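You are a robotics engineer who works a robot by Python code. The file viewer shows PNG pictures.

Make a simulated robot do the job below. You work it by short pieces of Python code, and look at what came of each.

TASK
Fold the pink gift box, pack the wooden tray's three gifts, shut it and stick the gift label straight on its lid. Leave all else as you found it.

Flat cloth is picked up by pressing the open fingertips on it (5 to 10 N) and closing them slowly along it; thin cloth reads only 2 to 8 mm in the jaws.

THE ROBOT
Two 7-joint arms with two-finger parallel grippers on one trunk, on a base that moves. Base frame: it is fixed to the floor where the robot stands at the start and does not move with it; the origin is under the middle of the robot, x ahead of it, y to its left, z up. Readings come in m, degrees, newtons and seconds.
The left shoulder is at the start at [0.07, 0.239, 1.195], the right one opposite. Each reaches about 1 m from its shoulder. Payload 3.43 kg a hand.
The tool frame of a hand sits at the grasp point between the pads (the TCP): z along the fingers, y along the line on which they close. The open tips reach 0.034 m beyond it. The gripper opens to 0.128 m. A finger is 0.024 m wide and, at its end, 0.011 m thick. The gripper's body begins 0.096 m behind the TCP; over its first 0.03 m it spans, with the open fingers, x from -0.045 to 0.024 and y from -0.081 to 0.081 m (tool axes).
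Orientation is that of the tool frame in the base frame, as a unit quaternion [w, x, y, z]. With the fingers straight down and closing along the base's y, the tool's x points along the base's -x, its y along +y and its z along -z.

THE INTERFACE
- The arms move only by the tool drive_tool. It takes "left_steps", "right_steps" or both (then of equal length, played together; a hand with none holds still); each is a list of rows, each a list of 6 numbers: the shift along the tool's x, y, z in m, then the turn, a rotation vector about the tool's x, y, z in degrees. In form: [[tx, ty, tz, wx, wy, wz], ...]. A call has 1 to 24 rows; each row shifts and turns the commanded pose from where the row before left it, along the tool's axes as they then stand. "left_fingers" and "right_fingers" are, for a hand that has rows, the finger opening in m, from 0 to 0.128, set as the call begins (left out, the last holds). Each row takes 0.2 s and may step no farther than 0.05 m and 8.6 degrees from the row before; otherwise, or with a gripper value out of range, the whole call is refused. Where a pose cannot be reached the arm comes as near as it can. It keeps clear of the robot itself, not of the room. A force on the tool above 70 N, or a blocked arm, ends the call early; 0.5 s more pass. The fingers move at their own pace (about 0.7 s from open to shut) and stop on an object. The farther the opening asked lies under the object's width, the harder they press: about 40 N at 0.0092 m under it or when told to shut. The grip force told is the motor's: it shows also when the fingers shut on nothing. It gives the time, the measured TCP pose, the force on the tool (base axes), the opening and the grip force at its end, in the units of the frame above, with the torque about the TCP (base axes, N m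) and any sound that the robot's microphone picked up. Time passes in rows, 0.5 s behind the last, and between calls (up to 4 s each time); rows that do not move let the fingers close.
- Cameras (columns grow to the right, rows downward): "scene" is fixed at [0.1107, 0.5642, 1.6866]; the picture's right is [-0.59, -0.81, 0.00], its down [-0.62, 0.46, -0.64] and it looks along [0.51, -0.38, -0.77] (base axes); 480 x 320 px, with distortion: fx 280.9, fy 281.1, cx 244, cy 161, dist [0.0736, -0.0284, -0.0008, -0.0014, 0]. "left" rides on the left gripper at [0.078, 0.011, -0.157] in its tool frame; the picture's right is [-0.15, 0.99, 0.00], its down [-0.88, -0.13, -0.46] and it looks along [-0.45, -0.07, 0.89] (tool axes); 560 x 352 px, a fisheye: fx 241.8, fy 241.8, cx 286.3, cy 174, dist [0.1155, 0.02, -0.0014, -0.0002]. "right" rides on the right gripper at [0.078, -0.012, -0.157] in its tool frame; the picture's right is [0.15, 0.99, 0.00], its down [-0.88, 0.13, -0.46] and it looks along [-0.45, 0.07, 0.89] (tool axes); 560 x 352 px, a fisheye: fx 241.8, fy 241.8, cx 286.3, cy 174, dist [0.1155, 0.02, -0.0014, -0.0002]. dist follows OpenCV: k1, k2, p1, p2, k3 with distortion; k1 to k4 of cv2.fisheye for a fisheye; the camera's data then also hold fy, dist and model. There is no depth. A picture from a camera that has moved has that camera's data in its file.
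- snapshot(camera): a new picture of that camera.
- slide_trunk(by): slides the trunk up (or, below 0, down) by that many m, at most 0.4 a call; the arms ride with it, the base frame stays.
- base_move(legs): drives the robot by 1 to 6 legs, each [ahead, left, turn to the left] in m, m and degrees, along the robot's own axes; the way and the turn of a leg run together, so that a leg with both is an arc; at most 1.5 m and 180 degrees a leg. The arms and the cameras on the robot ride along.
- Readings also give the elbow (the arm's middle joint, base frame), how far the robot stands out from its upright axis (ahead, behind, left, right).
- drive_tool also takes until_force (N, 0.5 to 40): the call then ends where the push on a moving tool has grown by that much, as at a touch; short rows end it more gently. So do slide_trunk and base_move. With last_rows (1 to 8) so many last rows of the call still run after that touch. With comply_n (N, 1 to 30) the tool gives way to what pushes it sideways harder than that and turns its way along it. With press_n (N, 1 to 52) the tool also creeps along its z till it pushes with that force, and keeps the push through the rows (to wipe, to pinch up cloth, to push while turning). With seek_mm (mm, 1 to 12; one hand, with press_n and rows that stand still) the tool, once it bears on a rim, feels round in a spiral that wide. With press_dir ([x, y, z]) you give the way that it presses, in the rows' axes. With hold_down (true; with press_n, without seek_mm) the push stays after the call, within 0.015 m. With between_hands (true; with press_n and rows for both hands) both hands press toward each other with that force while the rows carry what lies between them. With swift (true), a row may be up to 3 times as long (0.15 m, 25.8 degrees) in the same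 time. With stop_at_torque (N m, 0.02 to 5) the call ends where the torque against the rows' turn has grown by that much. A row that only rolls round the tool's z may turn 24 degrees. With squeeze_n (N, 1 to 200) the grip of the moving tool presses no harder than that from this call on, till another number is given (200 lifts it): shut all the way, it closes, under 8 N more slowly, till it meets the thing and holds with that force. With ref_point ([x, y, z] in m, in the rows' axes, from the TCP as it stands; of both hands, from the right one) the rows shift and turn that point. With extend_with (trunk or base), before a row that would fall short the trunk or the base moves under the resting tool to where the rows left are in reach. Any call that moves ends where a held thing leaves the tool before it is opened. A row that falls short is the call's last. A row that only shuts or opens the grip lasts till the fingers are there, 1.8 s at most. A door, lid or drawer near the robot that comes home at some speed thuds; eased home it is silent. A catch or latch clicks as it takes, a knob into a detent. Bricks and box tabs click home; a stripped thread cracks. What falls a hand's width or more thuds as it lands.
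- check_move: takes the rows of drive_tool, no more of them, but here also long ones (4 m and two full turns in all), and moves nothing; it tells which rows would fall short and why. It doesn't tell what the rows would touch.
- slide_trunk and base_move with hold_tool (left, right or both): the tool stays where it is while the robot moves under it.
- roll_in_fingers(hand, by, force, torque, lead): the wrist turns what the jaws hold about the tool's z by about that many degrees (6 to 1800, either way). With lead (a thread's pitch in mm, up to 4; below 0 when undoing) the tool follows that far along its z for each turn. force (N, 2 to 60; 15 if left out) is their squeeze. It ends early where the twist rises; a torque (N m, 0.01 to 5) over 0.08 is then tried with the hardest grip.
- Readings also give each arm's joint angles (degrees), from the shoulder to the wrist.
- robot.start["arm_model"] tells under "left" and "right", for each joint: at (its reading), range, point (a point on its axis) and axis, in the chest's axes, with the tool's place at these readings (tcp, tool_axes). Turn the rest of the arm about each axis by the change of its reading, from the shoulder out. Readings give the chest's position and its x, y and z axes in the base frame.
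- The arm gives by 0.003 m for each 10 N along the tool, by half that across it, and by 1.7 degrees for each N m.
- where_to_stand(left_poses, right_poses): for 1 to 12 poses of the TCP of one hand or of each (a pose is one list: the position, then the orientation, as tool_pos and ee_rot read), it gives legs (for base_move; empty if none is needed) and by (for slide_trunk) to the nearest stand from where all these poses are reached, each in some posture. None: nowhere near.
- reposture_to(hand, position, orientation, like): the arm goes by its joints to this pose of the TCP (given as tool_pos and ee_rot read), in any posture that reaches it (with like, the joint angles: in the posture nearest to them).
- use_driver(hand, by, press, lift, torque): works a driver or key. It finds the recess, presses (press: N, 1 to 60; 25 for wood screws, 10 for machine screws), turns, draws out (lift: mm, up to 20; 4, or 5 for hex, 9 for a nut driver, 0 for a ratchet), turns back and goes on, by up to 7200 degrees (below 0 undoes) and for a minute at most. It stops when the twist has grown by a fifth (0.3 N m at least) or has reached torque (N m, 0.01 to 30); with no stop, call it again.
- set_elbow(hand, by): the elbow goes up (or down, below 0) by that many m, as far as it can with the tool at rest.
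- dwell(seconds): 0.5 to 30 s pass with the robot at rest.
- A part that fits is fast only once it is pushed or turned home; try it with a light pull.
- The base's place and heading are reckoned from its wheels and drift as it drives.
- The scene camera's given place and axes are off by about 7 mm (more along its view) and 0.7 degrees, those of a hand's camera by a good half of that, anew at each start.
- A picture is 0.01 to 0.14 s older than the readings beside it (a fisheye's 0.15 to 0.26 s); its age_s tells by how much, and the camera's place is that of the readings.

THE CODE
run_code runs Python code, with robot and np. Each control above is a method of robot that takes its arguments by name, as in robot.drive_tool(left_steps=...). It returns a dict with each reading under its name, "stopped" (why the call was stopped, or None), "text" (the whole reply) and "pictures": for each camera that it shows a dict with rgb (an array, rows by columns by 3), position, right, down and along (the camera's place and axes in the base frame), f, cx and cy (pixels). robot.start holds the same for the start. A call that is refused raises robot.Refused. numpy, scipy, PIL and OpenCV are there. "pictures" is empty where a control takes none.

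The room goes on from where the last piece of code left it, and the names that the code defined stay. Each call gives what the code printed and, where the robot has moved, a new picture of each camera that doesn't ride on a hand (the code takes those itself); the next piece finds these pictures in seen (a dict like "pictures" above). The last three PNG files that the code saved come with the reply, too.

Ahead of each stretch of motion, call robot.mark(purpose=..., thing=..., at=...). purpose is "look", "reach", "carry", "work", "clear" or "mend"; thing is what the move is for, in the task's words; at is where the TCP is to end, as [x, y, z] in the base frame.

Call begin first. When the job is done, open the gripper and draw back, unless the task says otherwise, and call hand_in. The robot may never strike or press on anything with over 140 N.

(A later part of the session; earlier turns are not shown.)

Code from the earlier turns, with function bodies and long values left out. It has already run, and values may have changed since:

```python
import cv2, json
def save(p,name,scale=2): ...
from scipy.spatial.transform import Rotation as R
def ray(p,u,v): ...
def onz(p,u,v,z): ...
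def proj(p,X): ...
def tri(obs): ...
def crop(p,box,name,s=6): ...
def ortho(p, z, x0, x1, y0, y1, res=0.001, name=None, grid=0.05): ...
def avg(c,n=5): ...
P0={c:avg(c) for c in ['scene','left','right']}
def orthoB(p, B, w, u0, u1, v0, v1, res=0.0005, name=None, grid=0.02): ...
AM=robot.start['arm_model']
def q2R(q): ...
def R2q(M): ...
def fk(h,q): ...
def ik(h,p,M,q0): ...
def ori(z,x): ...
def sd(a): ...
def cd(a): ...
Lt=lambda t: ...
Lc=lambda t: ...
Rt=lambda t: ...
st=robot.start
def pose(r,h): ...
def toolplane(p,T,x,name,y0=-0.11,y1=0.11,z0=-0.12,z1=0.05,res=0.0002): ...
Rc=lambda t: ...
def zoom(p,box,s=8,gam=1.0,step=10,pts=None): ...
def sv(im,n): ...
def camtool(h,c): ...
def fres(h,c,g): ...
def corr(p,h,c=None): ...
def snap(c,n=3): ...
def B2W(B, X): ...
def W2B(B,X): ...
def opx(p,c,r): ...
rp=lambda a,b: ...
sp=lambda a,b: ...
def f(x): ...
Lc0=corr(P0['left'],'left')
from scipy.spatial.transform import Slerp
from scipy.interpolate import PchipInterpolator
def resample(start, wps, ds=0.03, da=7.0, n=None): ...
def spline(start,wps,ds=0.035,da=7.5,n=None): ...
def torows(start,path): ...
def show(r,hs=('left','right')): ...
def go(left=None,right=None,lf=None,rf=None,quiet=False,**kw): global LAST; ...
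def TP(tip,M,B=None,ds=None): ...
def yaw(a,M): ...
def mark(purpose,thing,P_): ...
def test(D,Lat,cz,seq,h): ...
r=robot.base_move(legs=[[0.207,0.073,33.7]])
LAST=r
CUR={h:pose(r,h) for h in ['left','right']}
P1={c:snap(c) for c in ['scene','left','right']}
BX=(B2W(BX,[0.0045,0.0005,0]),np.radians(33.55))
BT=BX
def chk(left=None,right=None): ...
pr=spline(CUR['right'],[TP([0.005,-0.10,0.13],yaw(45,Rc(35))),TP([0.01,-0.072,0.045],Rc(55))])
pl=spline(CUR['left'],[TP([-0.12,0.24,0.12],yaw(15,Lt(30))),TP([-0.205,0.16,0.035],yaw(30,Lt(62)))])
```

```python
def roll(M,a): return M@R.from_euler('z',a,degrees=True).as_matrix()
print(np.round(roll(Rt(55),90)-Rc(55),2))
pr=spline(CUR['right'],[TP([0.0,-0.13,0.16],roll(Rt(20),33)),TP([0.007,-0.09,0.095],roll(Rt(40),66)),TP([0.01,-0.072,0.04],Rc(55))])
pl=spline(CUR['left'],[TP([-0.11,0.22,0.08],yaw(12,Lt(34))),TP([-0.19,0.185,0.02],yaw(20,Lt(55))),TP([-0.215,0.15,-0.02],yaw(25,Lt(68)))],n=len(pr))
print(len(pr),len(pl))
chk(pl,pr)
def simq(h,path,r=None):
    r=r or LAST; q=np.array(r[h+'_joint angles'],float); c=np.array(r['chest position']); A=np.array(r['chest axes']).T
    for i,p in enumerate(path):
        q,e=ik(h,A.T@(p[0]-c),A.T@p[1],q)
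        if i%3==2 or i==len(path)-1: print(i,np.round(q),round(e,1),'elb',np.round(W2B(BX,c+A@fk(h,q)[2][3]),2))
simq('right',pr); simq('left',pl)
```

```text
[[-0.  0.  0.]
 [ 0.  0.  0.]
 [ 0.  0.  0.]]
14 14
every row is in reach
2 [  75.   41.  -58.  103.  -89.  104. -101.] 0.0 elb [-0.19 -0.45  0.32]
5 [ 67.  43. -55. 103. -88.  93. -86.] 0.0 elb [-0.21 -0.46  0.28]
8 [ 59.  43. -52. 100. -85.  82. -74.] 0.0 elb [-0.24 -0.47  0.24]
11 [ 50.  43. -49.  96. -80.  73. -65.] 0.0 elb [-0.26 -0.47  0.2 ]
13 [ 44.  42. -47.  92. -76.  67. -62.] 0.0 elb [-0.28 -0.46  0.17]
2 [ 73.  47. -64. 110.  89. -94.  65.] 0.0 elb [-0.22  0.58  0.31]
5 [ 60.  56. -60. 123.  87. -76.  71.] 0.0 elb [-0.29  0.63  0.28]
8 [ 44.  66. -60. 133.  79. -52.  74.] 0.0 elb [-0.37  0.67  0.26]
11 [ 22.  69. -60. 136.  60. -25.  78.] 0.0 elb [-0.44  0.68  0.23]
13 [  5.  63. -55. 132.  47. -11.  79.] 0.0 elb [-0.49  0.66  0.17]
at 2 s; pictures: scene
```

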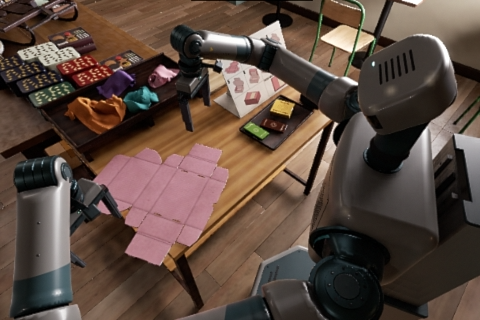

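```python
pl=spline(CUR['left'],[TP([-0.10,0.23,0.08],yaw(14,Lt(28))),TP([-0.17,0.19,0.02],yaw(27,Lt(47))),TP([-0.19,0.16,-0.02],yaw(33,Lt(56)))],n=len(pr))
chk(pl,pr); simq('left',pl)
txt=robot.check_move(left_steps=torows(CUR['left'],pl),right_steps=torows(CUR['right'],pr))['text']
if 'every row' in txt:
    mark('reach','pink gift box',pr[-1])
    r=go(pl,pr,lf=0.0,rf=0.0)
    print(W2B(BX,r['right_elbow']),W2B(BX,r['left_elbow']),r['chest position'])
    P2={c:snap(c) for c in ['left','right']}
    save(P2['left'],'l.png'); save(P2['right'],'r.png')
```

```text
every row is in reach
2 [ 74.  47. -65. 109.  88. -96.  65.] 0.0 elb [-0.22  0.58  0.32]
5 [ 63.  55. -62. 122.  86. -81.  74.] 0.0 elb [-0.28  0.62  0.28]
8 [ 49.  62. -61. 133.  75. -61.  83.] 0.0 elb [-0.35  0.66  0.26]
11 [ 27.  65. -59. 140.  48. -42.  99.] 0.0 elb [-0.42  0.67  0.22]
13 [ 10.  60. -53. 139.  27. -34. 107.] 0.0 elb [-0.47  0.65  0.16]
t 6.7 stopped: None
left tip(v,u,w) [-191.7  159.6  -18.7] z [ 0.45 -0.7  -0.56] F [-0.6 -0.2  0.4] M [-0.03  0.02  0.03] w 0.0 29.7 q [ 13.  62. -58. 139.  23. -33. 111.] err [-1.7 -0.4  1.2] 0.2
right tip(v,u,w) [  8.8 -71.6  43. ] z [ 0.    0.82 -0.57] F [ 0.5 -1.4  0.3] M [ 0.   -0.04  0.  ] w 0.0 31.2 q [ 48.  45. -55.  93. -71.  62. -63.] err [-1.2  0.4  3. ] 0.1
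  | left joints allow a turn about the tool's z of: [360.0, -130.0]
  | right joints allow a turn about the tool's z of: [300.0, -110.0]
[-0.28079513 -0.47723236  0.1946    ] [-0.46023253  0.65375435  0.1739    ] [0.1784, 0.1295, 1.195]
at 7 s; pictures: scene, l.png, r.png
```

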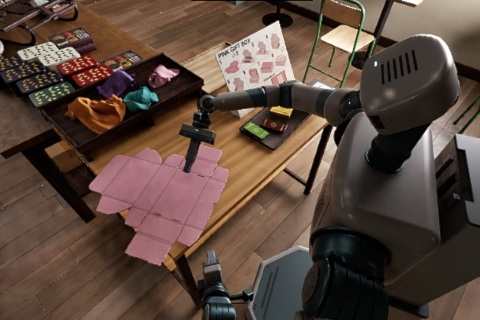

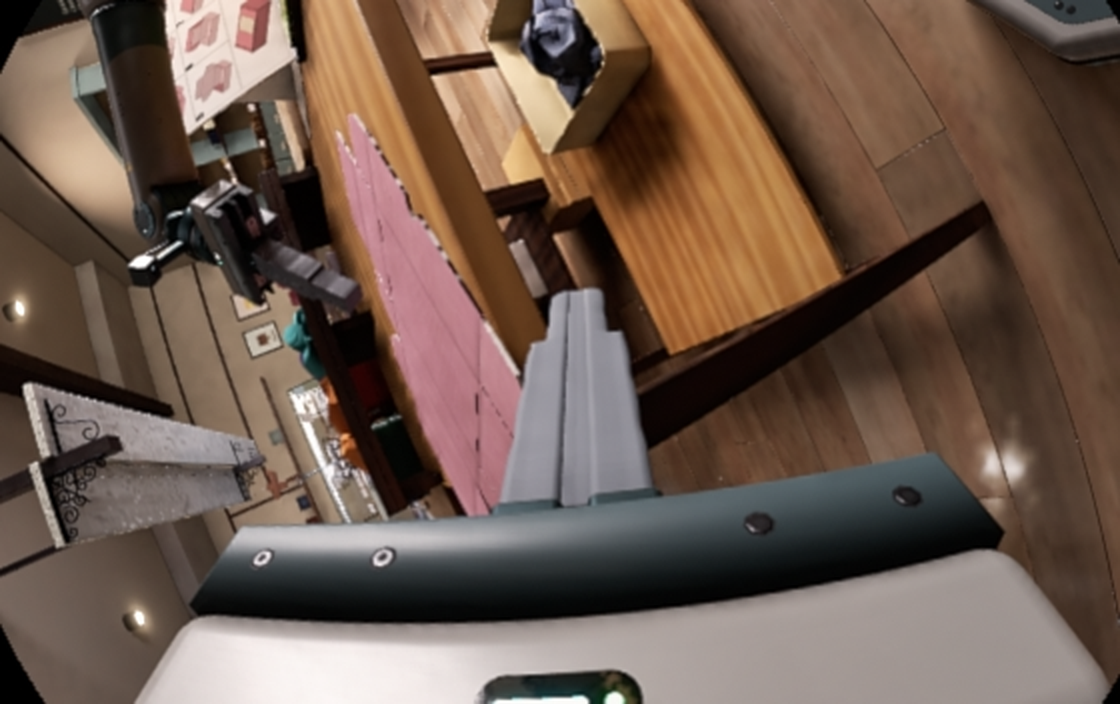

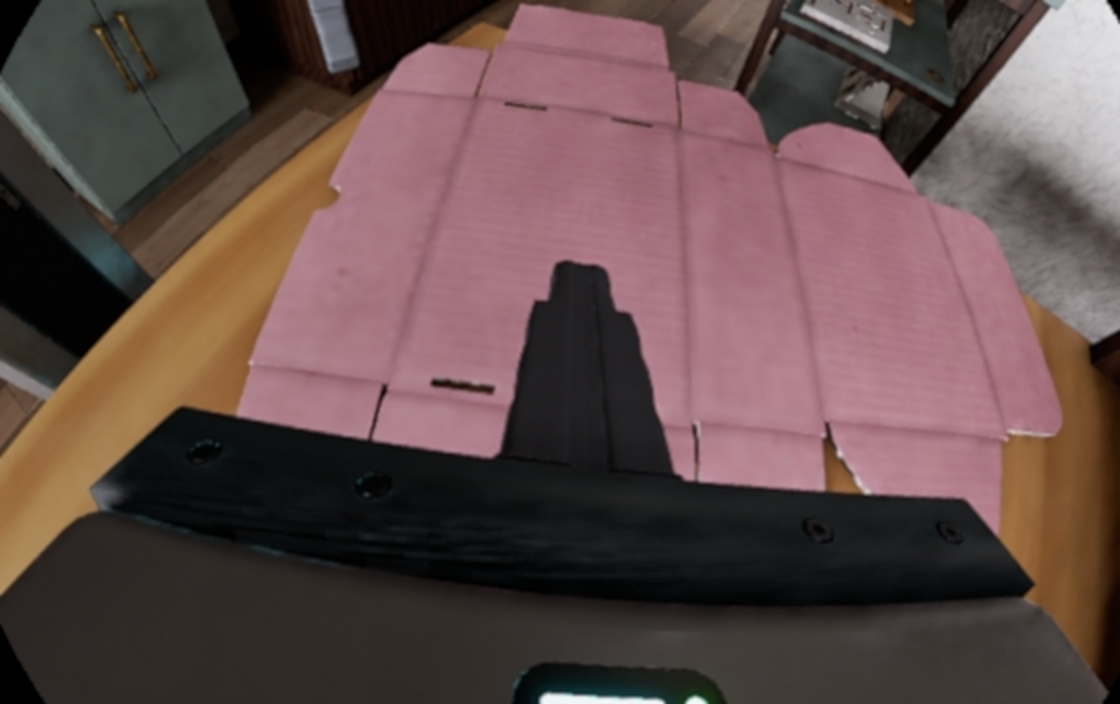

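```python
p=resample(CUR['right'],[TP([0.01,-0.072,0.0],Rc(55),ds=0.005)])
mark('reach','pink gift box',TP([0.01,-0.072,0.01],Rc(55)))
r=go(right=p,until_force=3)
P3=snap('right'); 
orthoB(P3,BX,0,-0.28,0.28,-0.18,0.36,name='or.png');
```

```text
t 8.9 stopped: stopped in row 8 (right hand): the force on the tool changed by as much as was asked; the commanded pose now lies on the row's line, as far along as the tool got
right tip(v,u,w) [  6.9 -73.9   9.7] z [ 0.    0.82 -0.58] F [0.1 0.1 1.9] M [ 0.04 -0.01  0.04] w 0.0 31.2 q [ 46.  44. -55.  90. -72.  62. -66.] err [-3.1 -1.8  9.8] 0.1
  | right joints allow a turn about the tool's z of: [300.0, -100.0]
  | stopped in row 8 (right hand): the force on the tool changed by as much as was asked; the commanded pose now lies on the row's line, as far along as the tool got
at 9 s; pictures: scene, or.png
```

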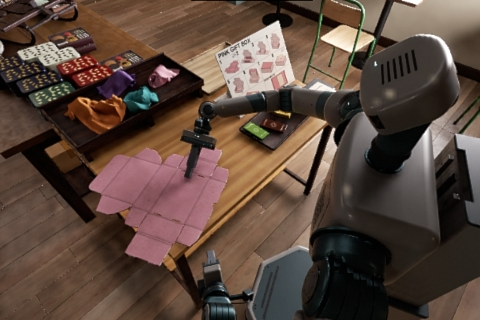

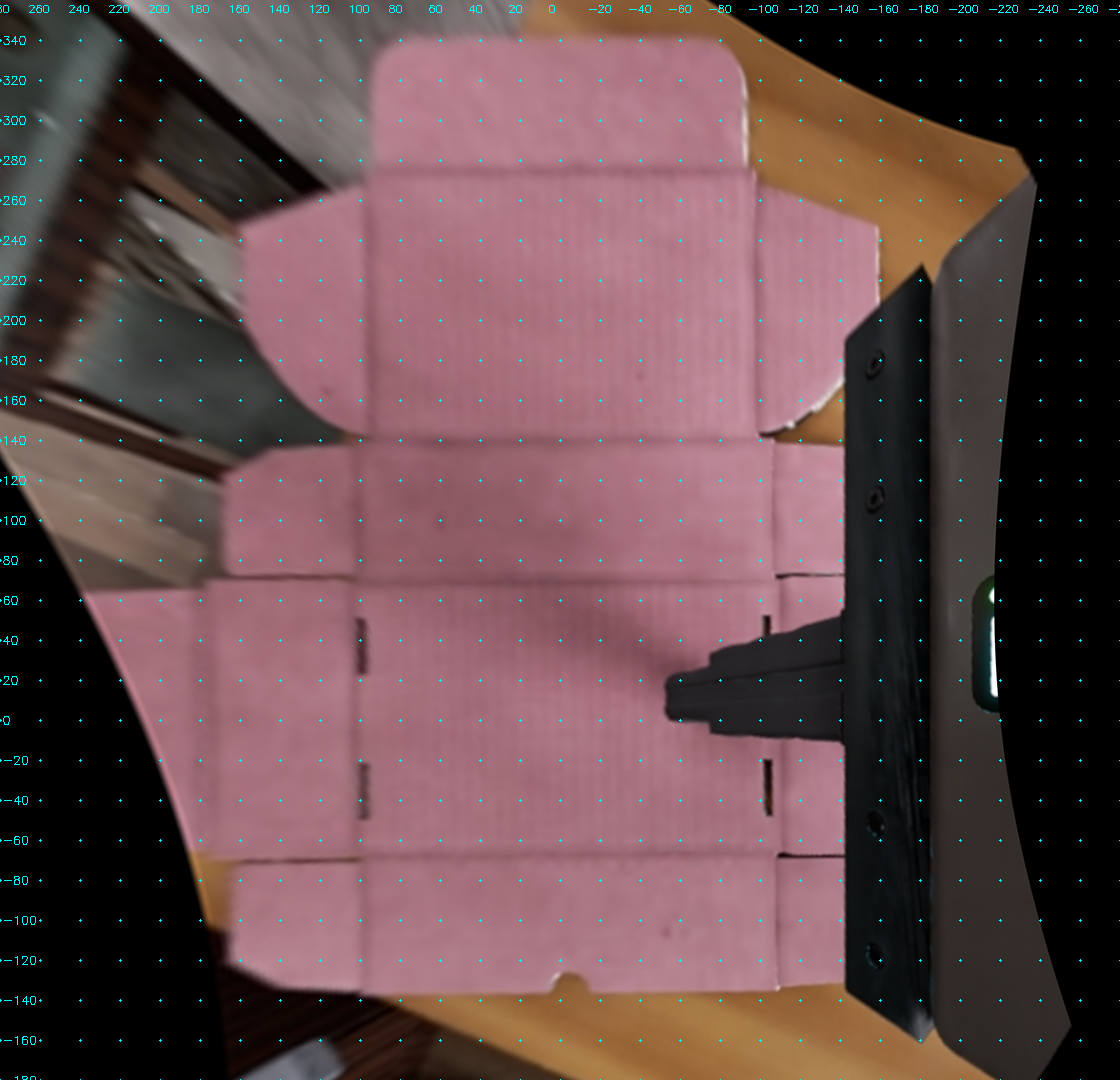

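```python
def tipB(h,T=None):
    t,M=T or CUR[h]; return W2B(BX,t+0.034*M[:,2])
def tdir(h,d): # box-frame direction -> tool axes
    return [float(x) for x in CUR[h][1].T@R.from_euler('z',BX[1]).as_matrix()@np.array(d,float)]
def shift(T,d): return (T[0]+R.from_euler('z',BX[1]).as_matrix()@np.array(d,float),T[1])
T0=CUR['right']
p=[T0]+[shift(T0,np.array([-0.03,0.041,0])*f) for f in [0.08,0.22,0.4,0.6,0.78,0.92,1.0,1.0,1.0]]
mark('work','pink gift box',p[-1])
r=go(right=p,press_n=12,press_dir=tdir('right',[0,0,-1]),hold_down=True)
P4={c:snap(c) for c in ['left','right']}
orthoB(P4['right'],BX,0,-0.24,0.32,-0.21,0.33,name='or.png'); save(P4['left'],'l.png')
```

```text
t 11.1 stopped: None
right tip(v,u,w) [-20.6 -31.1  10. ] z [ 0.    0.82 -0.57] F [ 0.3  0.1 13.1] M [ 0.27 -0.03  0.01] w 0.0 30.7 q [ 44.  44. -57.  98. -76.  56. -60.] err [2.3 1.6 0. ] 0.6
  | left_mean force: [-0.04, 0.28, 0.09]
  | right_mean force: [0.12, 0.1, 12.37]
  | right_still pressing with: 12
  | right joints allow a turn about the tool's z of: [310.0, -110.0]
at 11 s; pictures: scene, or.png, l.png
```

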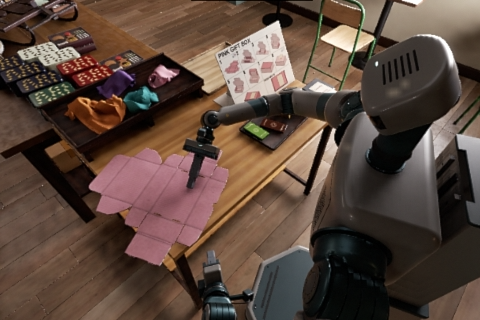

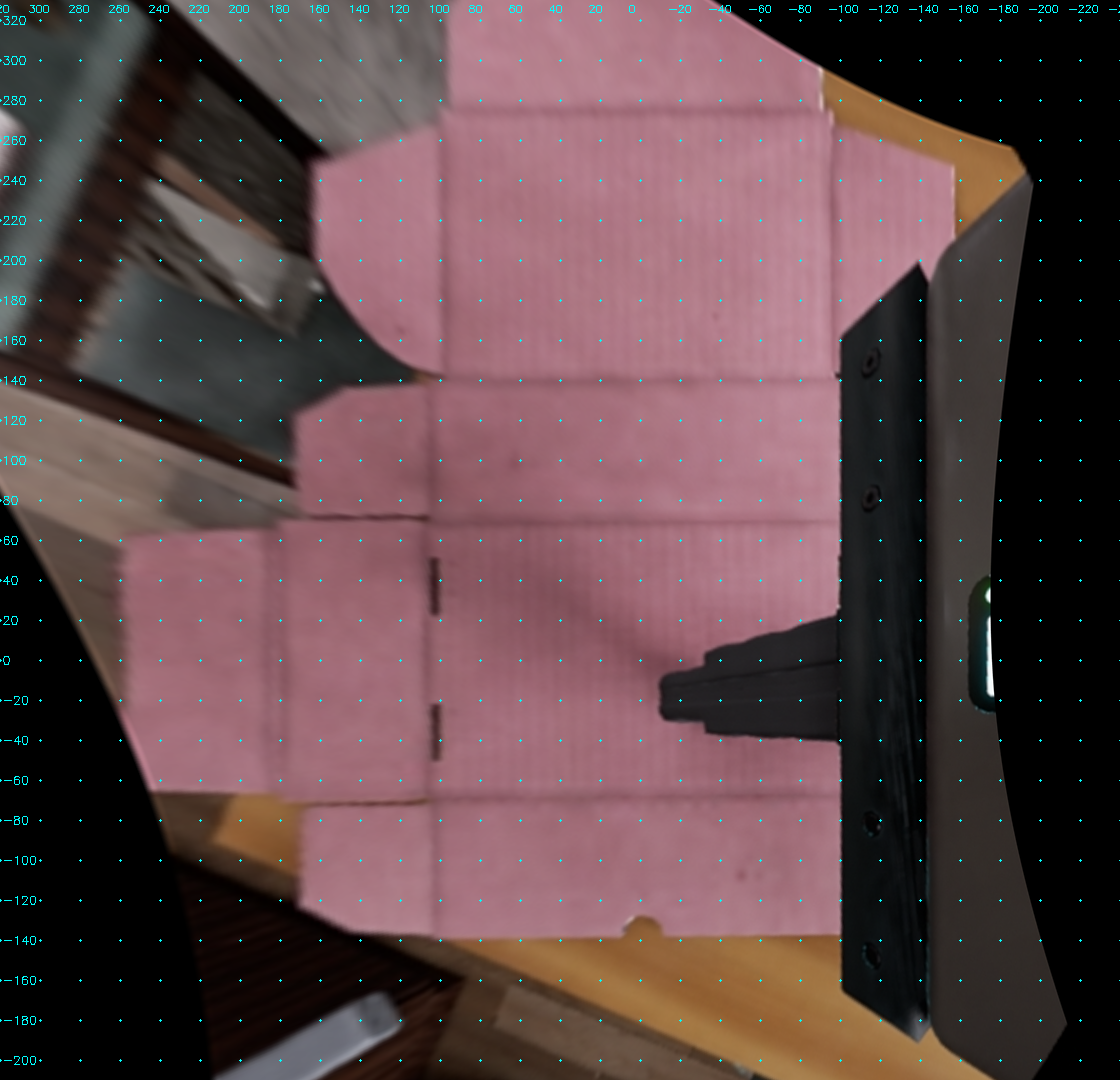

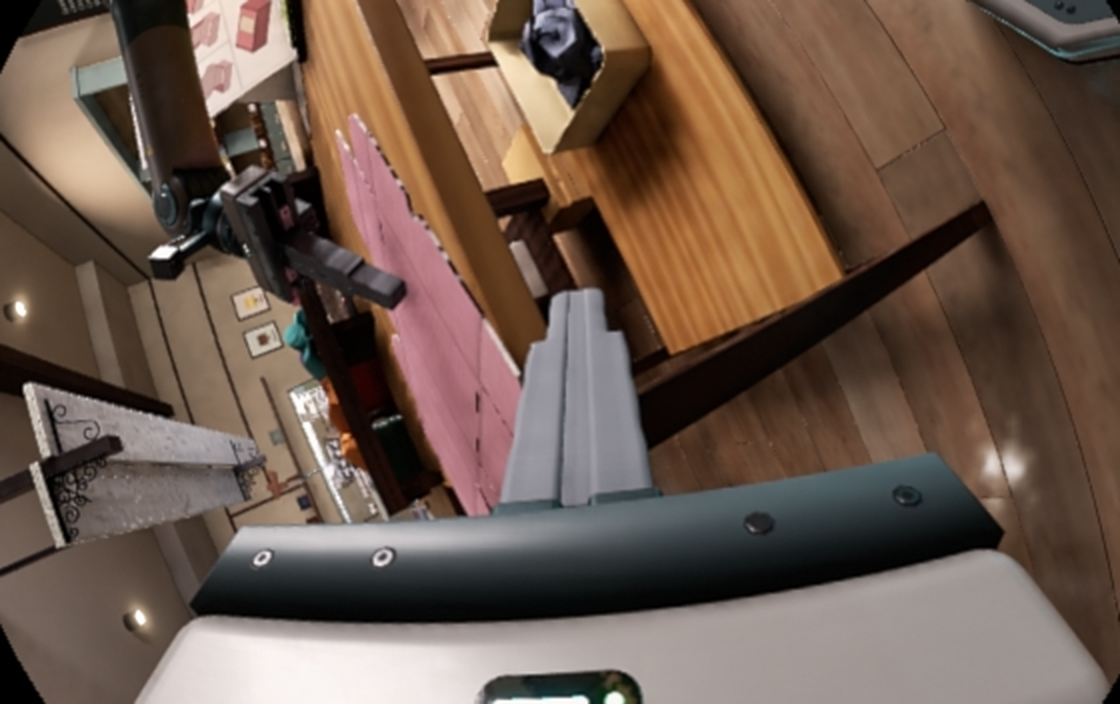

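```python
pl=spline(CUR['left'],[TP([-0.16,0.245,-0.008],yaw(26,Lt(76))),TP([-0.10,0.264,-0.001],yaw(20,Lt(90))),TP([-0.035,0.226,-0.001],yaw(20,Lt(90)))],ds=0.022)
pr=[CUR['right']]*(len(pl)-3)+[shift(CUR['right'],[0,0,z]) for z in (0.003,0.006,0.007)]
chk(pl,pr); simq('left',pl)
txt=robot.check_move(left_steps=torows(CUR['left'],pl))['text']
if 'every row' in txt:
    mark('reach','pink gift box',pl[-1])
    r=go(pl,pr,lf=0.032)
    P5={c:snap(c) for c in ['left','right']}
    save(P5['left'],'l.png'); save(P5['right'],'r.png')
```

```text
every row is in reach
2 [ 22.  72. -72. 125.  25.   5. 109.] 0.0 elb [-0.46  0.69  0.25]
5 [ 30.  70. -79. 106.  16.  35. 120.] 0.0 elb [-0.43  0.68  0.24]
8 [ 35.  62. -79.  93.  13.  45. 126.] 0.0 elb [-0.39  0.65  0.21]
10 [ 39.  57. -80.  89.  12.  44. 129.] 0.0 elb [-0.36  0.63  0.19]
t 14.3 stopped: None
left tip(v,u,w) [-37.8 225.4   1.1] z [ 0.34 -0.94  0.  ] F [-0.2 -0.9 -0.1] M [ 0.   -0.05  0.  ] w 0.0321 0.0 q [ 42.  58. -85.  91.  16.  44. 126.] err [-2.7 -0.5  2.1] 0.4
right tip(v,u,w) [-21.8 -31.9  11.4] z [ 0.    0.82 -0.58] F [-0.  -0.2  0.4] M [0.02 0.03 0.02] w 0.0 31.3 q [ 45.  44. -57.  98. -77.  57. -59.] err [-1.1 -0.6 -5.3] 0.6
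  | left joints allow a turn about the tool's z of: [360.0, -70.0]
  | right joints allow a turn about the tool's z of: [300.0, -110.0]
at 14 s; pictures: scene, l.png, r.png
```

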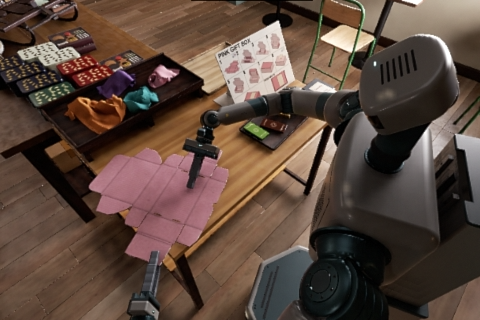

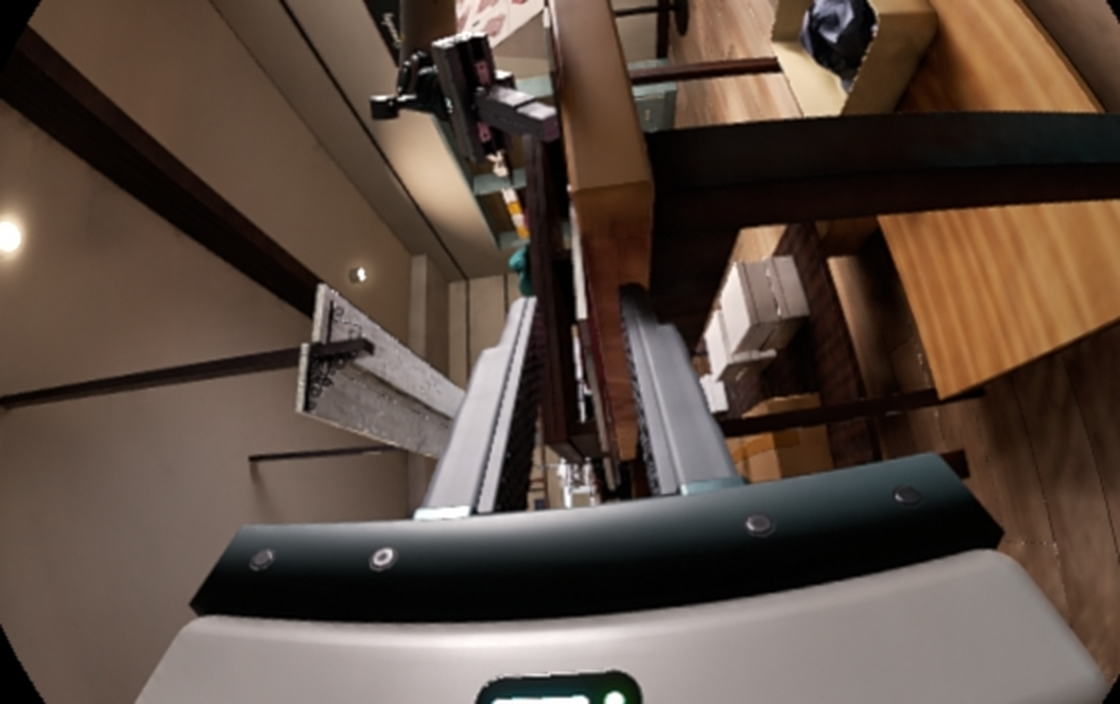

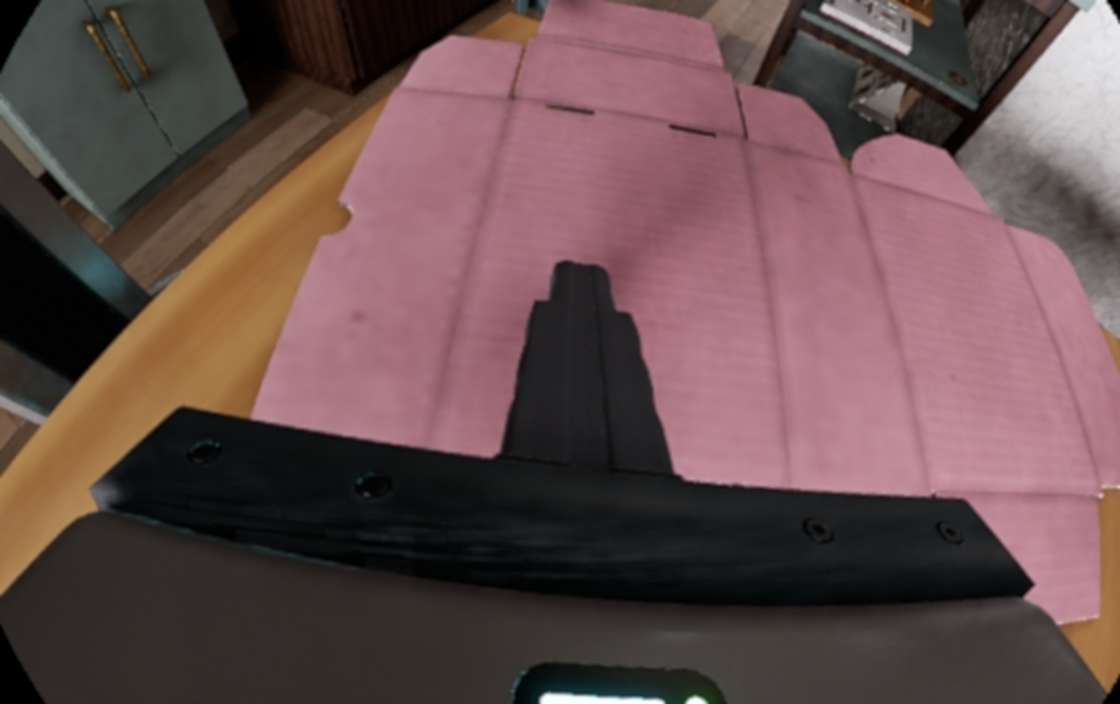

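```python
CUR['right']=pose(LAST,'right'); CUR['left']=shift(CUR['left'],[-0.0022,-0.0005,0.0013])
mark('reach','pink gift box',CUR['left'])
r=go(left=[shift(CUR['left'],[0,0,-0.001])],lf=0.0,squeeze_n=25)
if r['left_gripper_width']>0.0003 or True:
    T0=CUR['left']; p=[shift(T0,np.array([-0.033,0.042,0])*f) for f in [0.12,0.37,0.65,0.88,1.0]]
    mark('carry','pink gift box',p[-1])
    r=go(left=p)
P6={c:snap(c) for c in ['left','right']}
BN=(B2W(BT,[-0.033,0.042,0]),BT[1])
orthoB(P6['right'],BN,0,-0.28,0.28,-0.18,0.36,name='or.png');
```

```text
t 15.8 stopped: None
left tip(v,u,w) [-38.3 226.1   1.1] z [ 0.34 -0.94  0.  ] F [-0.4 -0.3  0.2] M [ 0.03 -0.04 -0.05] w 0.0024 40.1 q [ 42.  58. -85.  91.  16.  44. 126.] err [-1.   0.7  1.8] 0.4
  | left joints allow a turn about the tool's z of: [360.0, -70.0]
t 17.3 stopped: None
left tip(v,u,w) [-70.5 267.9   1.1] z [ 0.34 -0.94  0.  ] F [0.1 1.1 0.5] M [ 0.01 -0.03 -0.03] w 0.0023 24.9 q [ 39.  63. -85.  92.  16.  48. 124.] err [-0.2  0.4  1.8] 0.4
  | left joints allow a turn about the tool's z of: [360.0, -70.0]
at 17 s; pictures: scene, or.png
```

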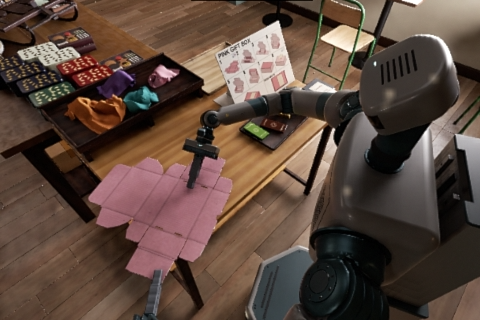

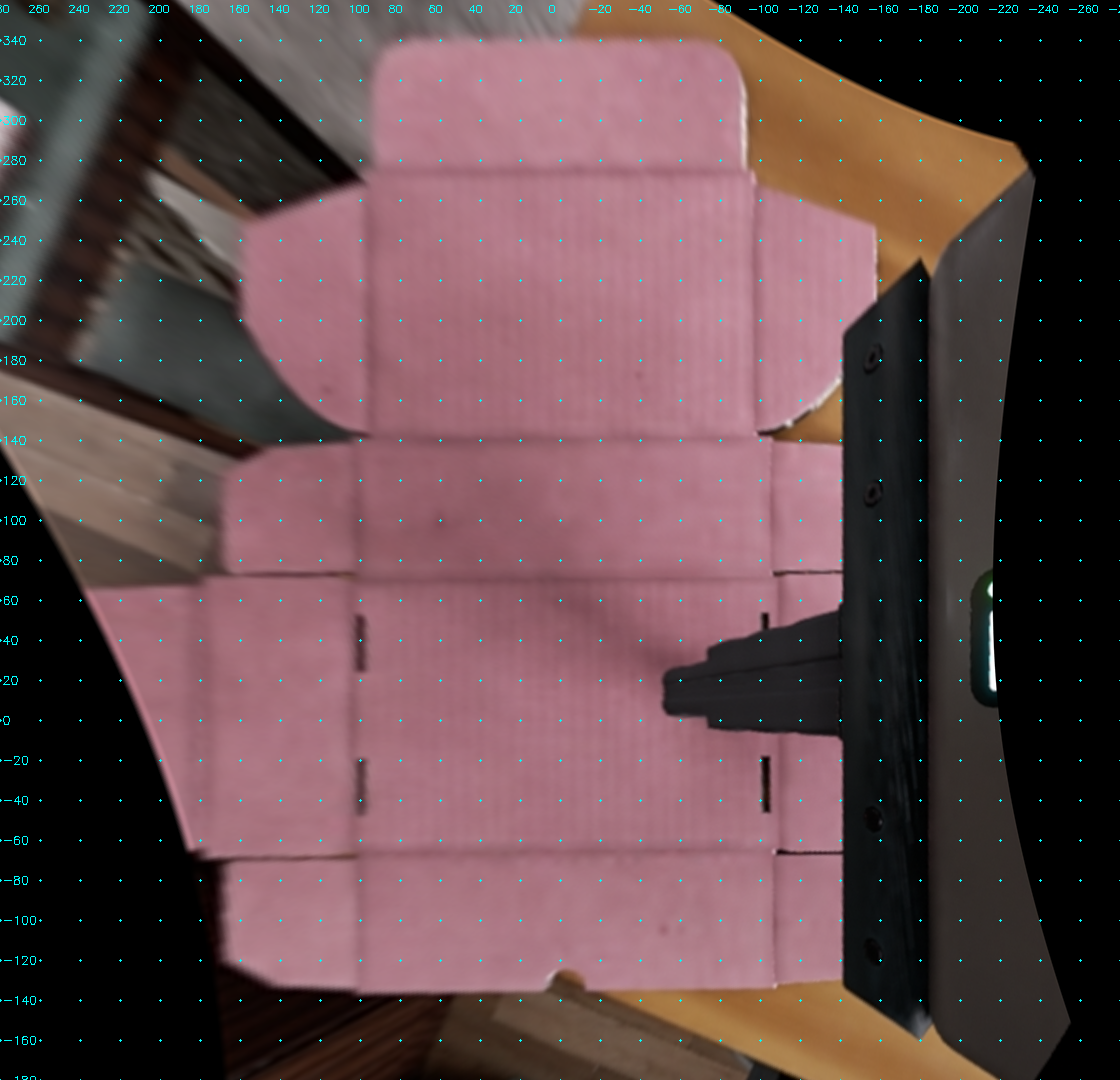

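```python
BX=(B2W(BN,[0.002,-0.001,0]),BT[1]+np.radians(0.1))
HB=0.0685; HA=0.106
def fpts(opening=0.0):
    P=[]
    for s_ in (-1,1):
        for z in np.arange(0.034,-0.0961,-0.0025):
            th=0.011 if z>-0.011 else 0.017
            for x in (-0.012,0,0.012):
                for y in (0,th): P.append([x,s_*(opening/2+y),z-0.034])
    return np.array(P)
FP=fpts()
def wall_angle(tip,M,sgn,H=0.069,umax=0.105,t=0.002):
    X=np.array(tip)+FP@M.T; a=sgn*X[:,0]-HB; b=X[:,2]; r_=np.hypot(a,b); m=(r_<H)&(np.abs(X[:,1])<umax)
    return np.degrees(np.max(np.arctan2(b[m],a[m])+t/r_[m])) if m.any() else None
def wall_tip(th,rad,u,M,sgn,t=0.002):
    # tip so that the fingertip's leading corner lies on the wall's outer face at radius rad
    d=np.array([sgn*cd(th),0,sd(th)]); n=np.array([-sgn*sd(th),0,cd(th)])
    C=np.array([[x,y,0] for x in (-.012,.012) for y in (-.011,.011)])@M.T
    return np.array([sgn*HB,u,0])+d*rad-n*(np.max(C@n)+t)
mark('work','pink gift box',CUR['right'])
r=go(right=[CUR['right']]*3,press_n=15,press_dir=tdir('right',[0,0,-1]),hold_down=True)
MF=yaw(36,Lt(57))
for th in [0,20,40,60,80,100,115]:
    tp=wall_tip(th,0.054-0.006*th/100,0.066,MF,-1); print(th,np.round(tp,4),wall_angle(tp,MF,-1))
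print(wall_angle([-0.1335,0.068,-0.034],MF,-1), tipB('left'))
pl1=spline(CUR['left'],[TP([-0.09,0.235,-0.001],yaw(20,Lt(90))),TP([-0.145,0.215,-0.012],yaw(24,Lt(82)))],ds=0.03)
pl2=spline(pl1[-1],[TP([-0.175,0.16,-0.032],yaw(32,Lt(66))),TP([-0.16,0.108,-0.036],MF),TP([-0.134,0.068,-0.034],MF)],ds=0.025)
chk(pl1+pl2); simq('left',pl1+pl2)
```

```text
t 18.4 stopped: None
right tip(v,u,w) [ 10.8 -72.    9.1] z [ 0.01  0.83 -0.56] F [-1.1  0.6 16.7] M [0.34 0.01 0.02] w 0.0 30.7 q [ 44.  44. -57.  97. -76.  56. -60.] err [ 1.7  0.6 -2.7] 1.0
  | left_mean force: [0.96, -0.15, -0.33]
  | right_mean force: [-0.33, 0.27, 12.17]
  | right_still pressing with: 15
  | right joints allow a turn about the tool's z of: [310.0, -110.0]
0 [-0.1225  0.066  -0.0112] 26.569223008558126
20 [-0.1233  0.066   0.0038] 30.76450865587443
40 [-0.1193  0.066   0.0197] 42.34552387544477
60 [-0.1093  0.066   0.0346] 59.999450419409015
80 [-0.0934  0.066   0.0456] 79.99956529280037
100 [-0.0734  0.066   0.0496] 99.99963560838786
115 [-0.059   0.066   0.0475] 114.99892240493935
-4.275872502989302 [-0.03880462  0.22656807 -0.0007    ]
every row is in reach
2 [ 31.  71. -84. 105.  20.  40. 114.] 0.0 elb [-0.4   0.64  0.25]
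5 [  6.  70. -59. 126.  34.   4.  95.] 0.0 elb [-0.46  0.64  0.22]
8 [  1.  54. -46. 137.  24. -36. 103.] 0.0 elb [-0.47  0.58  0.12]
10 [  7.  46. -48. 135.  24. -44. 103.] 0.0 elb [-0.44  0.54  0.08]
at 18 s; pictures: scene
```

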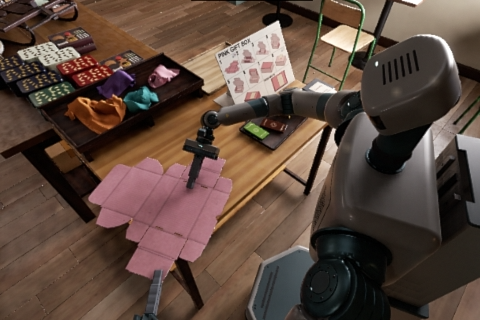

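```python
mark('clear','pink gift box',pl1[-1])
r=go(left=[CUR['left']]+pl1,lf=0.016)
mark('reach','front wall of the pink gift box',pl2[-1])
r=go(left=pl2,lf=0.0)
show(r,['right'])
P7={c:snap(c) for c in ['left','right']}
save(P7['left'],'l.png'); save(P7['right'],'r.png')
```

```text
t 20.2 stopped: None
left tip(v,u,w) [-146.5  215.7  -10.8] z [ 0.4  -0.91 -0.14] F [-0.5  0.5 -0.7] M [ 0.01  0.   -0.01] w 0.0161 0.1 q [ 26.  73. -82. 113.  24.  32. 107.] err [-1.4  0.7  1.2] 0.1
  | right_still pressing with: 15
  | left joints allow a turn about the tool's z of: [360.0, -80.0]
t 23.1 stopped: None
left tip(v,u,w) [-134.9   66.3  -32.4] z [ 0.49 -0.68 -0.54] F [-0.6  0.  -0.3] M [-0.05 -0.   -0.01] w 0.0 19.4 q [ -2.  40. -35. 136.  32. -49.  89.] err [-0.9 -1.6  1.5] 0.4
  | right_still pressing with: 15
  | left joints allow a turn about the tool's z of: [360.0, -130.0]
t 23.1 stopped: None
right tip(v,u,w) [ 10.3 -73.5   9.5] z [ 0.01  0.82 -0.57] F [-0.3  0.3 14.3] M [ 0.31  0.03 -0.01] w 0.0 30.6 q [ 44.  44. -57.  97. -76.  57. -60.] err [-0.6 -1.4  0.4] 0.2
  | right_still pressing with: 15
  | left joints allow a turn about the tool's z of: [360.0, -130.0]
at 23 s; pictures: scene, l.png, r.png
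```

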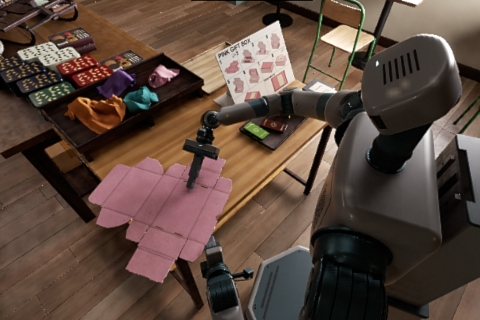

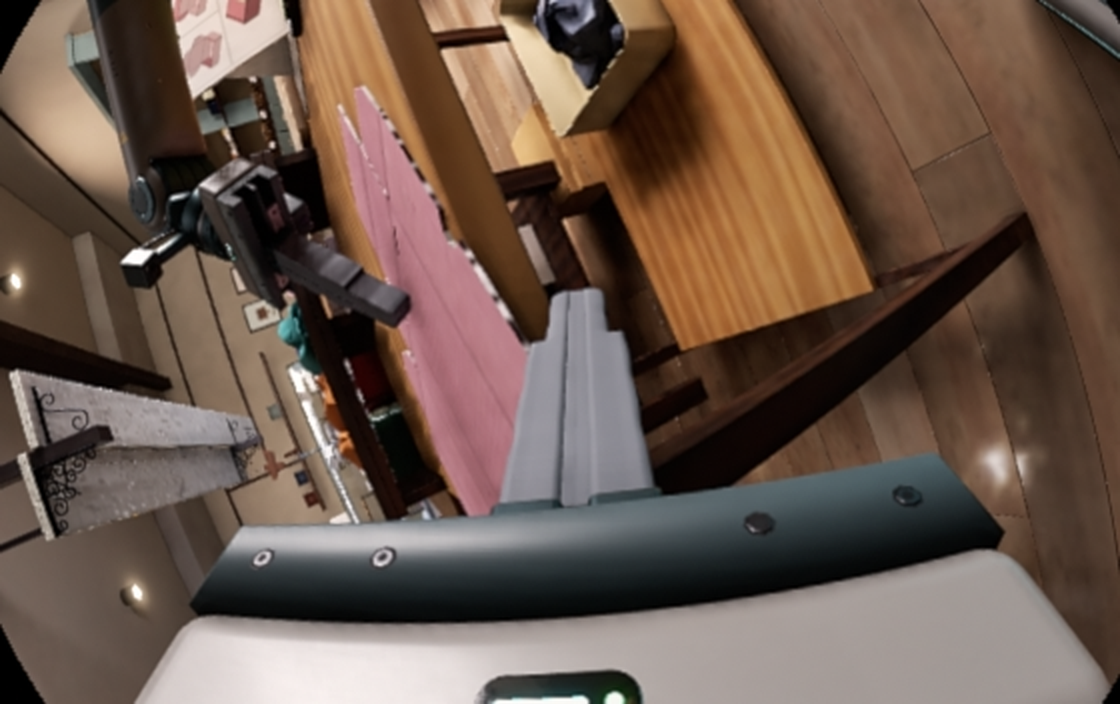

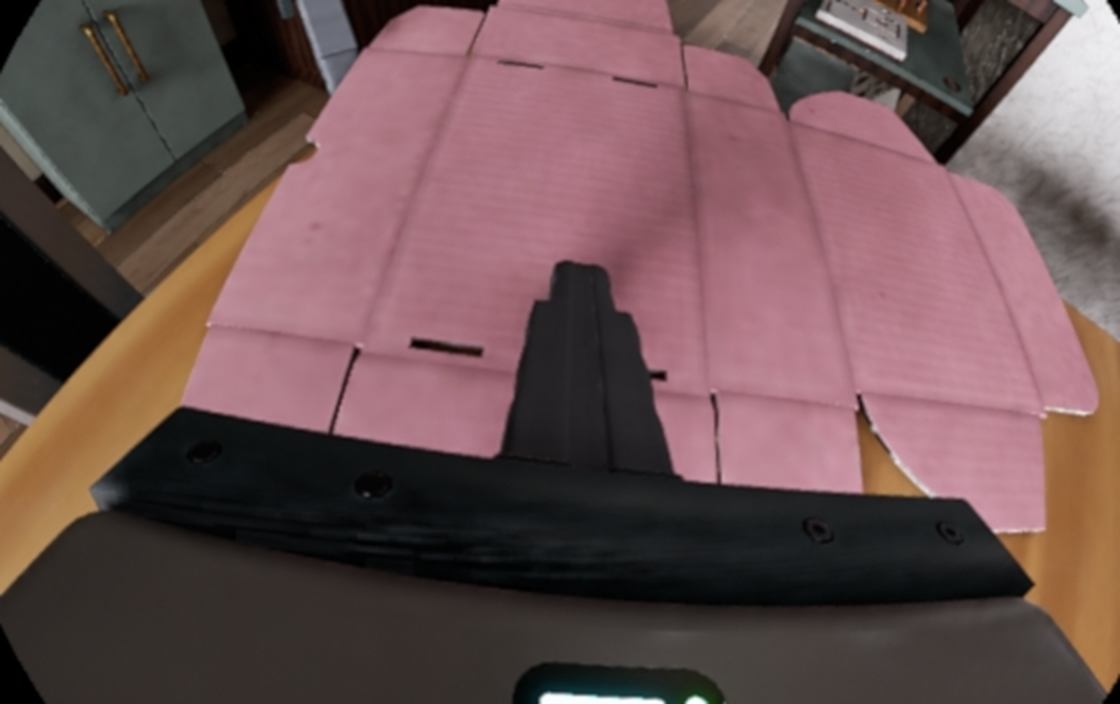

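```python
def Rx(a): return R.from_euler('x',a,degrees=True).as_matrix()
def Ry(a): return R.from_euler('y',a,degrees=True).as_matrix()
DIM=dict(hf=0.069,hb=0.0705,ho=0.0725,sp=0.0075,hi=0.068,lid=0.1335,tuck=0.066,fw=0.1025,lw=0.0965,ear=0.0645)
def model(A):
    # returns dict name -> polygon (v,u,w) ; angles in deg, positive = folding inward
    g=lambda k:A.get(k,0); D=DIM; out={}
    out['base']=np.array([[-HB,-HA,0],[-HB,HA,0],[HB,HA,0],[HB,-HA,0]])
    def child(F,off,Rm): return (F[0]+F[1]@np.array(off,float),F[1]@Rm)
    def poly(F,pts): return np.array([F[0]+F[1]@np.array([a,b,0]) for a,b in pts])
    I=(np.zeros(3),np.eye(3))
    for nm,sg,H in (('F',-1,D['hf']),('B',1,D['hb'])):
        F=child(I,[sg*HB,0,0],Ry(-sg*g(nm)))
        out[nm]=poly(F,[(0,-D['fw']),(0,D['fw']),(sg*H,D['fw']),(sg*H,-D['fw'])])
        for e,su in (('L',1),('R',-1)):
            E=child(F,[0,su*D['fw'],0],Rx(su*g(nm+e)))
            out[nm+e]=poly(E,[(sg*.003,0),(sg*.003,su*D['ear']),(sg*.053,su*D['ear']),(sg*.065,su*0.041),(sg*.068,0)])
        if nm=='B':
            Ld=child(F,[H,0,0],Ry(-g('lid'))); out['lid']=poly(Ld,[(0,-D['lw']),(0,D['lw']),(D['lid'],D['lw']),(D['lid'],-D['lw'])])
            for e,su in (('L',1),('R',-1)):
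                W=child(Ld,[0,su*D['lw'],0],Rx(su*g('w'+e)))
                out['w'+e]=poly(W,[(0.002,0),(0.008,su*.021),(.027,su*.043),(.058,su*.0615),(.107,su*.0615),(.129,0)])
            T=child(Ld,[D['lid'],0,0],Ry(-g('tuck'))); out['tuck']=poly(T,[(0,-.093),(0,.093),(.048,.093),(.061,.087),(D['tuck'],.073),(D['tuck'],-.073),(.061,-.087),(.048,-.093)])
    for e,su in (('L',1),('R',-1)):
        O=child(I,[0,su*HA,0],Rx(su*g('o'+e))); out['o'+e]=poly(O,[(-.069,0),(.069,0),(.069,su*D['ho']),(-.069,su*D['ho'])])
        S_=child(O,[0,su*D['ho'],0],Rx(su*g('i'+e)/2)); N=child(S_,[0,su*D['sp'],0],Rx(su*g('i'+e)/2))
        out['i'+e]=poly(N,[(-.066,0),(.066,0),(.063,su*D['hi']),(-.063,su*D['hi'])])
    return out
def overlay(p,A,s=2,box=None,only=None,B=None,gam=1.0):
    B=B or BX; box=box or (0,0,p['rgb'].shape[1],p['rgb'].shape[0])
    im=zoom(p,box,s,gam,20 if s>2 else 0)
    for n,P_ in model(A).items():
        if only and n not in only: continue
        for a,b in zip(P_,np.roll(P_,-1,0)):
            uv=(proj(p,B2W(B,a+np.linspace(0,1,12)[:,None]*(b-a)))-box[:2])*s
            if np.abs(uv).max()<1e4: cv2.polylines(im,[np.round(uv*8).astype(np.int32)],False,(0,255,0),1,cv2.LINE_AA,3)
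    return im
p=[TP([-0.130,0.067,-0.022],MF),TP([-0.127,0.066,-0.009],MF)]+[TP(wall_tip(th,0.054-0.005*th/100,0.066,MF,-1),MF) for th in [20,33,46,59,72,84,94,102]]
mark('work','front wall of the pink gift box',p[-1])
r=go(left=p+[p[-1]]*3); show(r,['right'])
P8={c:snap(c) for c in ['left','right','scene']}
sv(overlay(P8['left'],dict(F=102)),'l.png'); sv(overlay(P8['right'],dict(F=102)),'r.png')
```

```text
t 25.8 stopped: None
left tip(v,u,w) [-72.5  68.6  49.4] z [ 0.49 -0.68 -0.55] F [-3.4  6.2 -3.2] M [0.16 0.15 0.09] w 0.0 18.7 q [ 13.  38. -33. 138.  42. -62.  94.] err [-1.3  2.5 -0.9] 0.5
  | left_mean force: [-5.99, 2.55, -3.83]
  | right_mean force: [2.2, -1.46, 16.62]
  | right_still pressing with: 15
  | left joints allow a turn about the tool's z of: [360.0, -120.0]
t 25.8 stopped: None
right tip(v,u,w) [ 12.1 -73.4  15.1] z [ 0.01  0.82 -0.57] F [-0.2 -2.1 15.6] M [ 0.27 -0.    0.01] w 0.0 30.6 q [ 44.  44. -56.  98. -76.  57. -60.] err [ 1.2 -1.3  6.1] 0.3
  | left_mean force: [-5.99, 2.55, -3.83]
  | right_mean force: [2.2, -1.46, 16.62]
  | right_still pressing with: 15
  | left joints allow a turn about the tool's z of: [360.0, -120.0]
at 26 s; pictures: scene, l.png, r.png
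```

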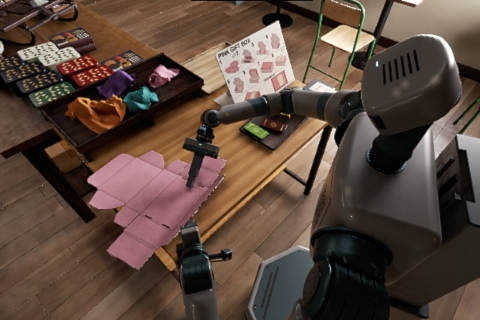

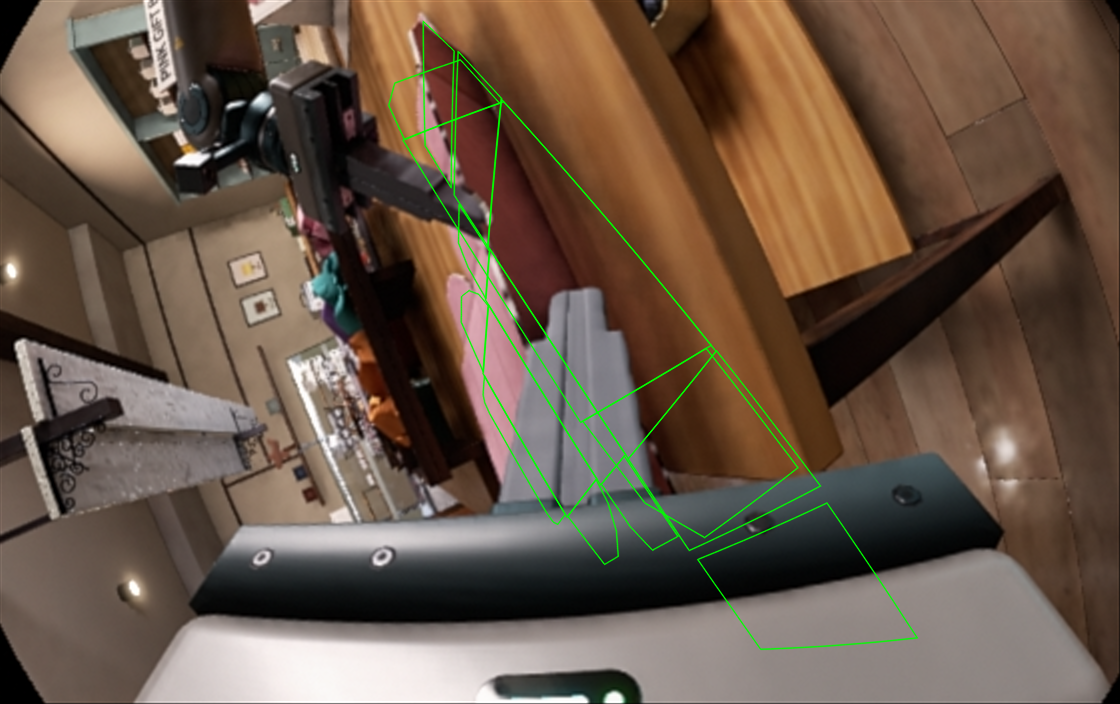

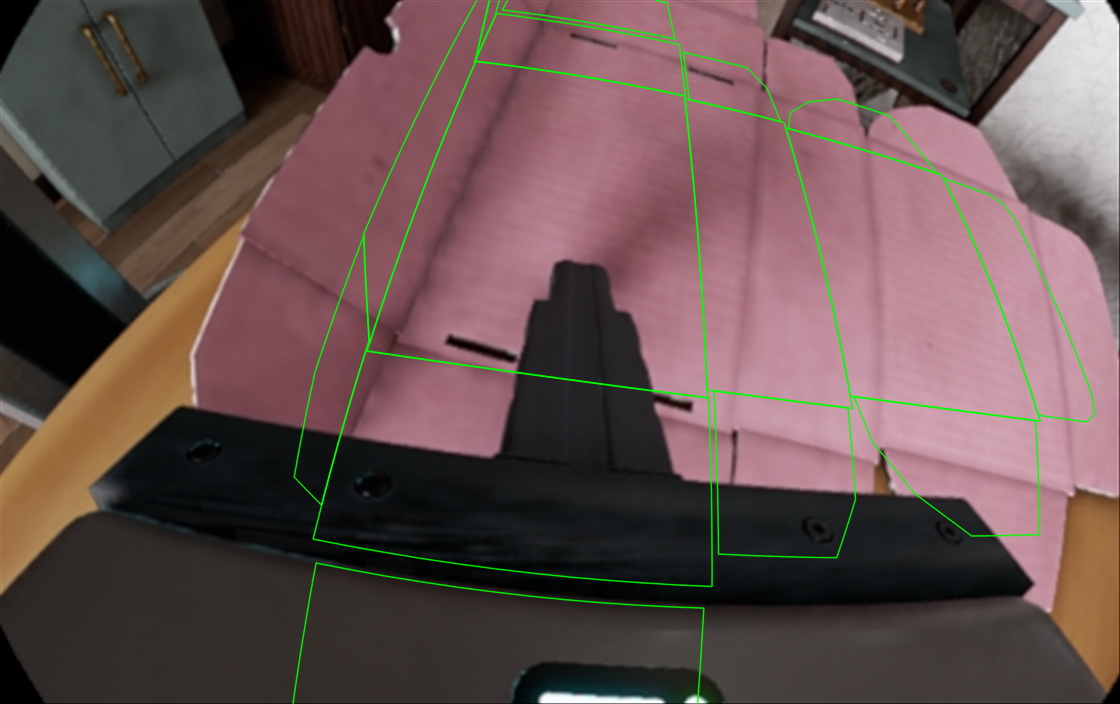

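```python
sv(zoom(P8['right'],(80,0,330,230),4,1.0,20),'a.png'); sv(zoom(P8['right'],(310,0,560,310),4,1.0,20),'b.png'); sv(zoom(P8['scene'],(80,140,240,280),7,1,10),'c.png')
```

```text
at 26 s; pictures: a.png, b.png, c.png
```

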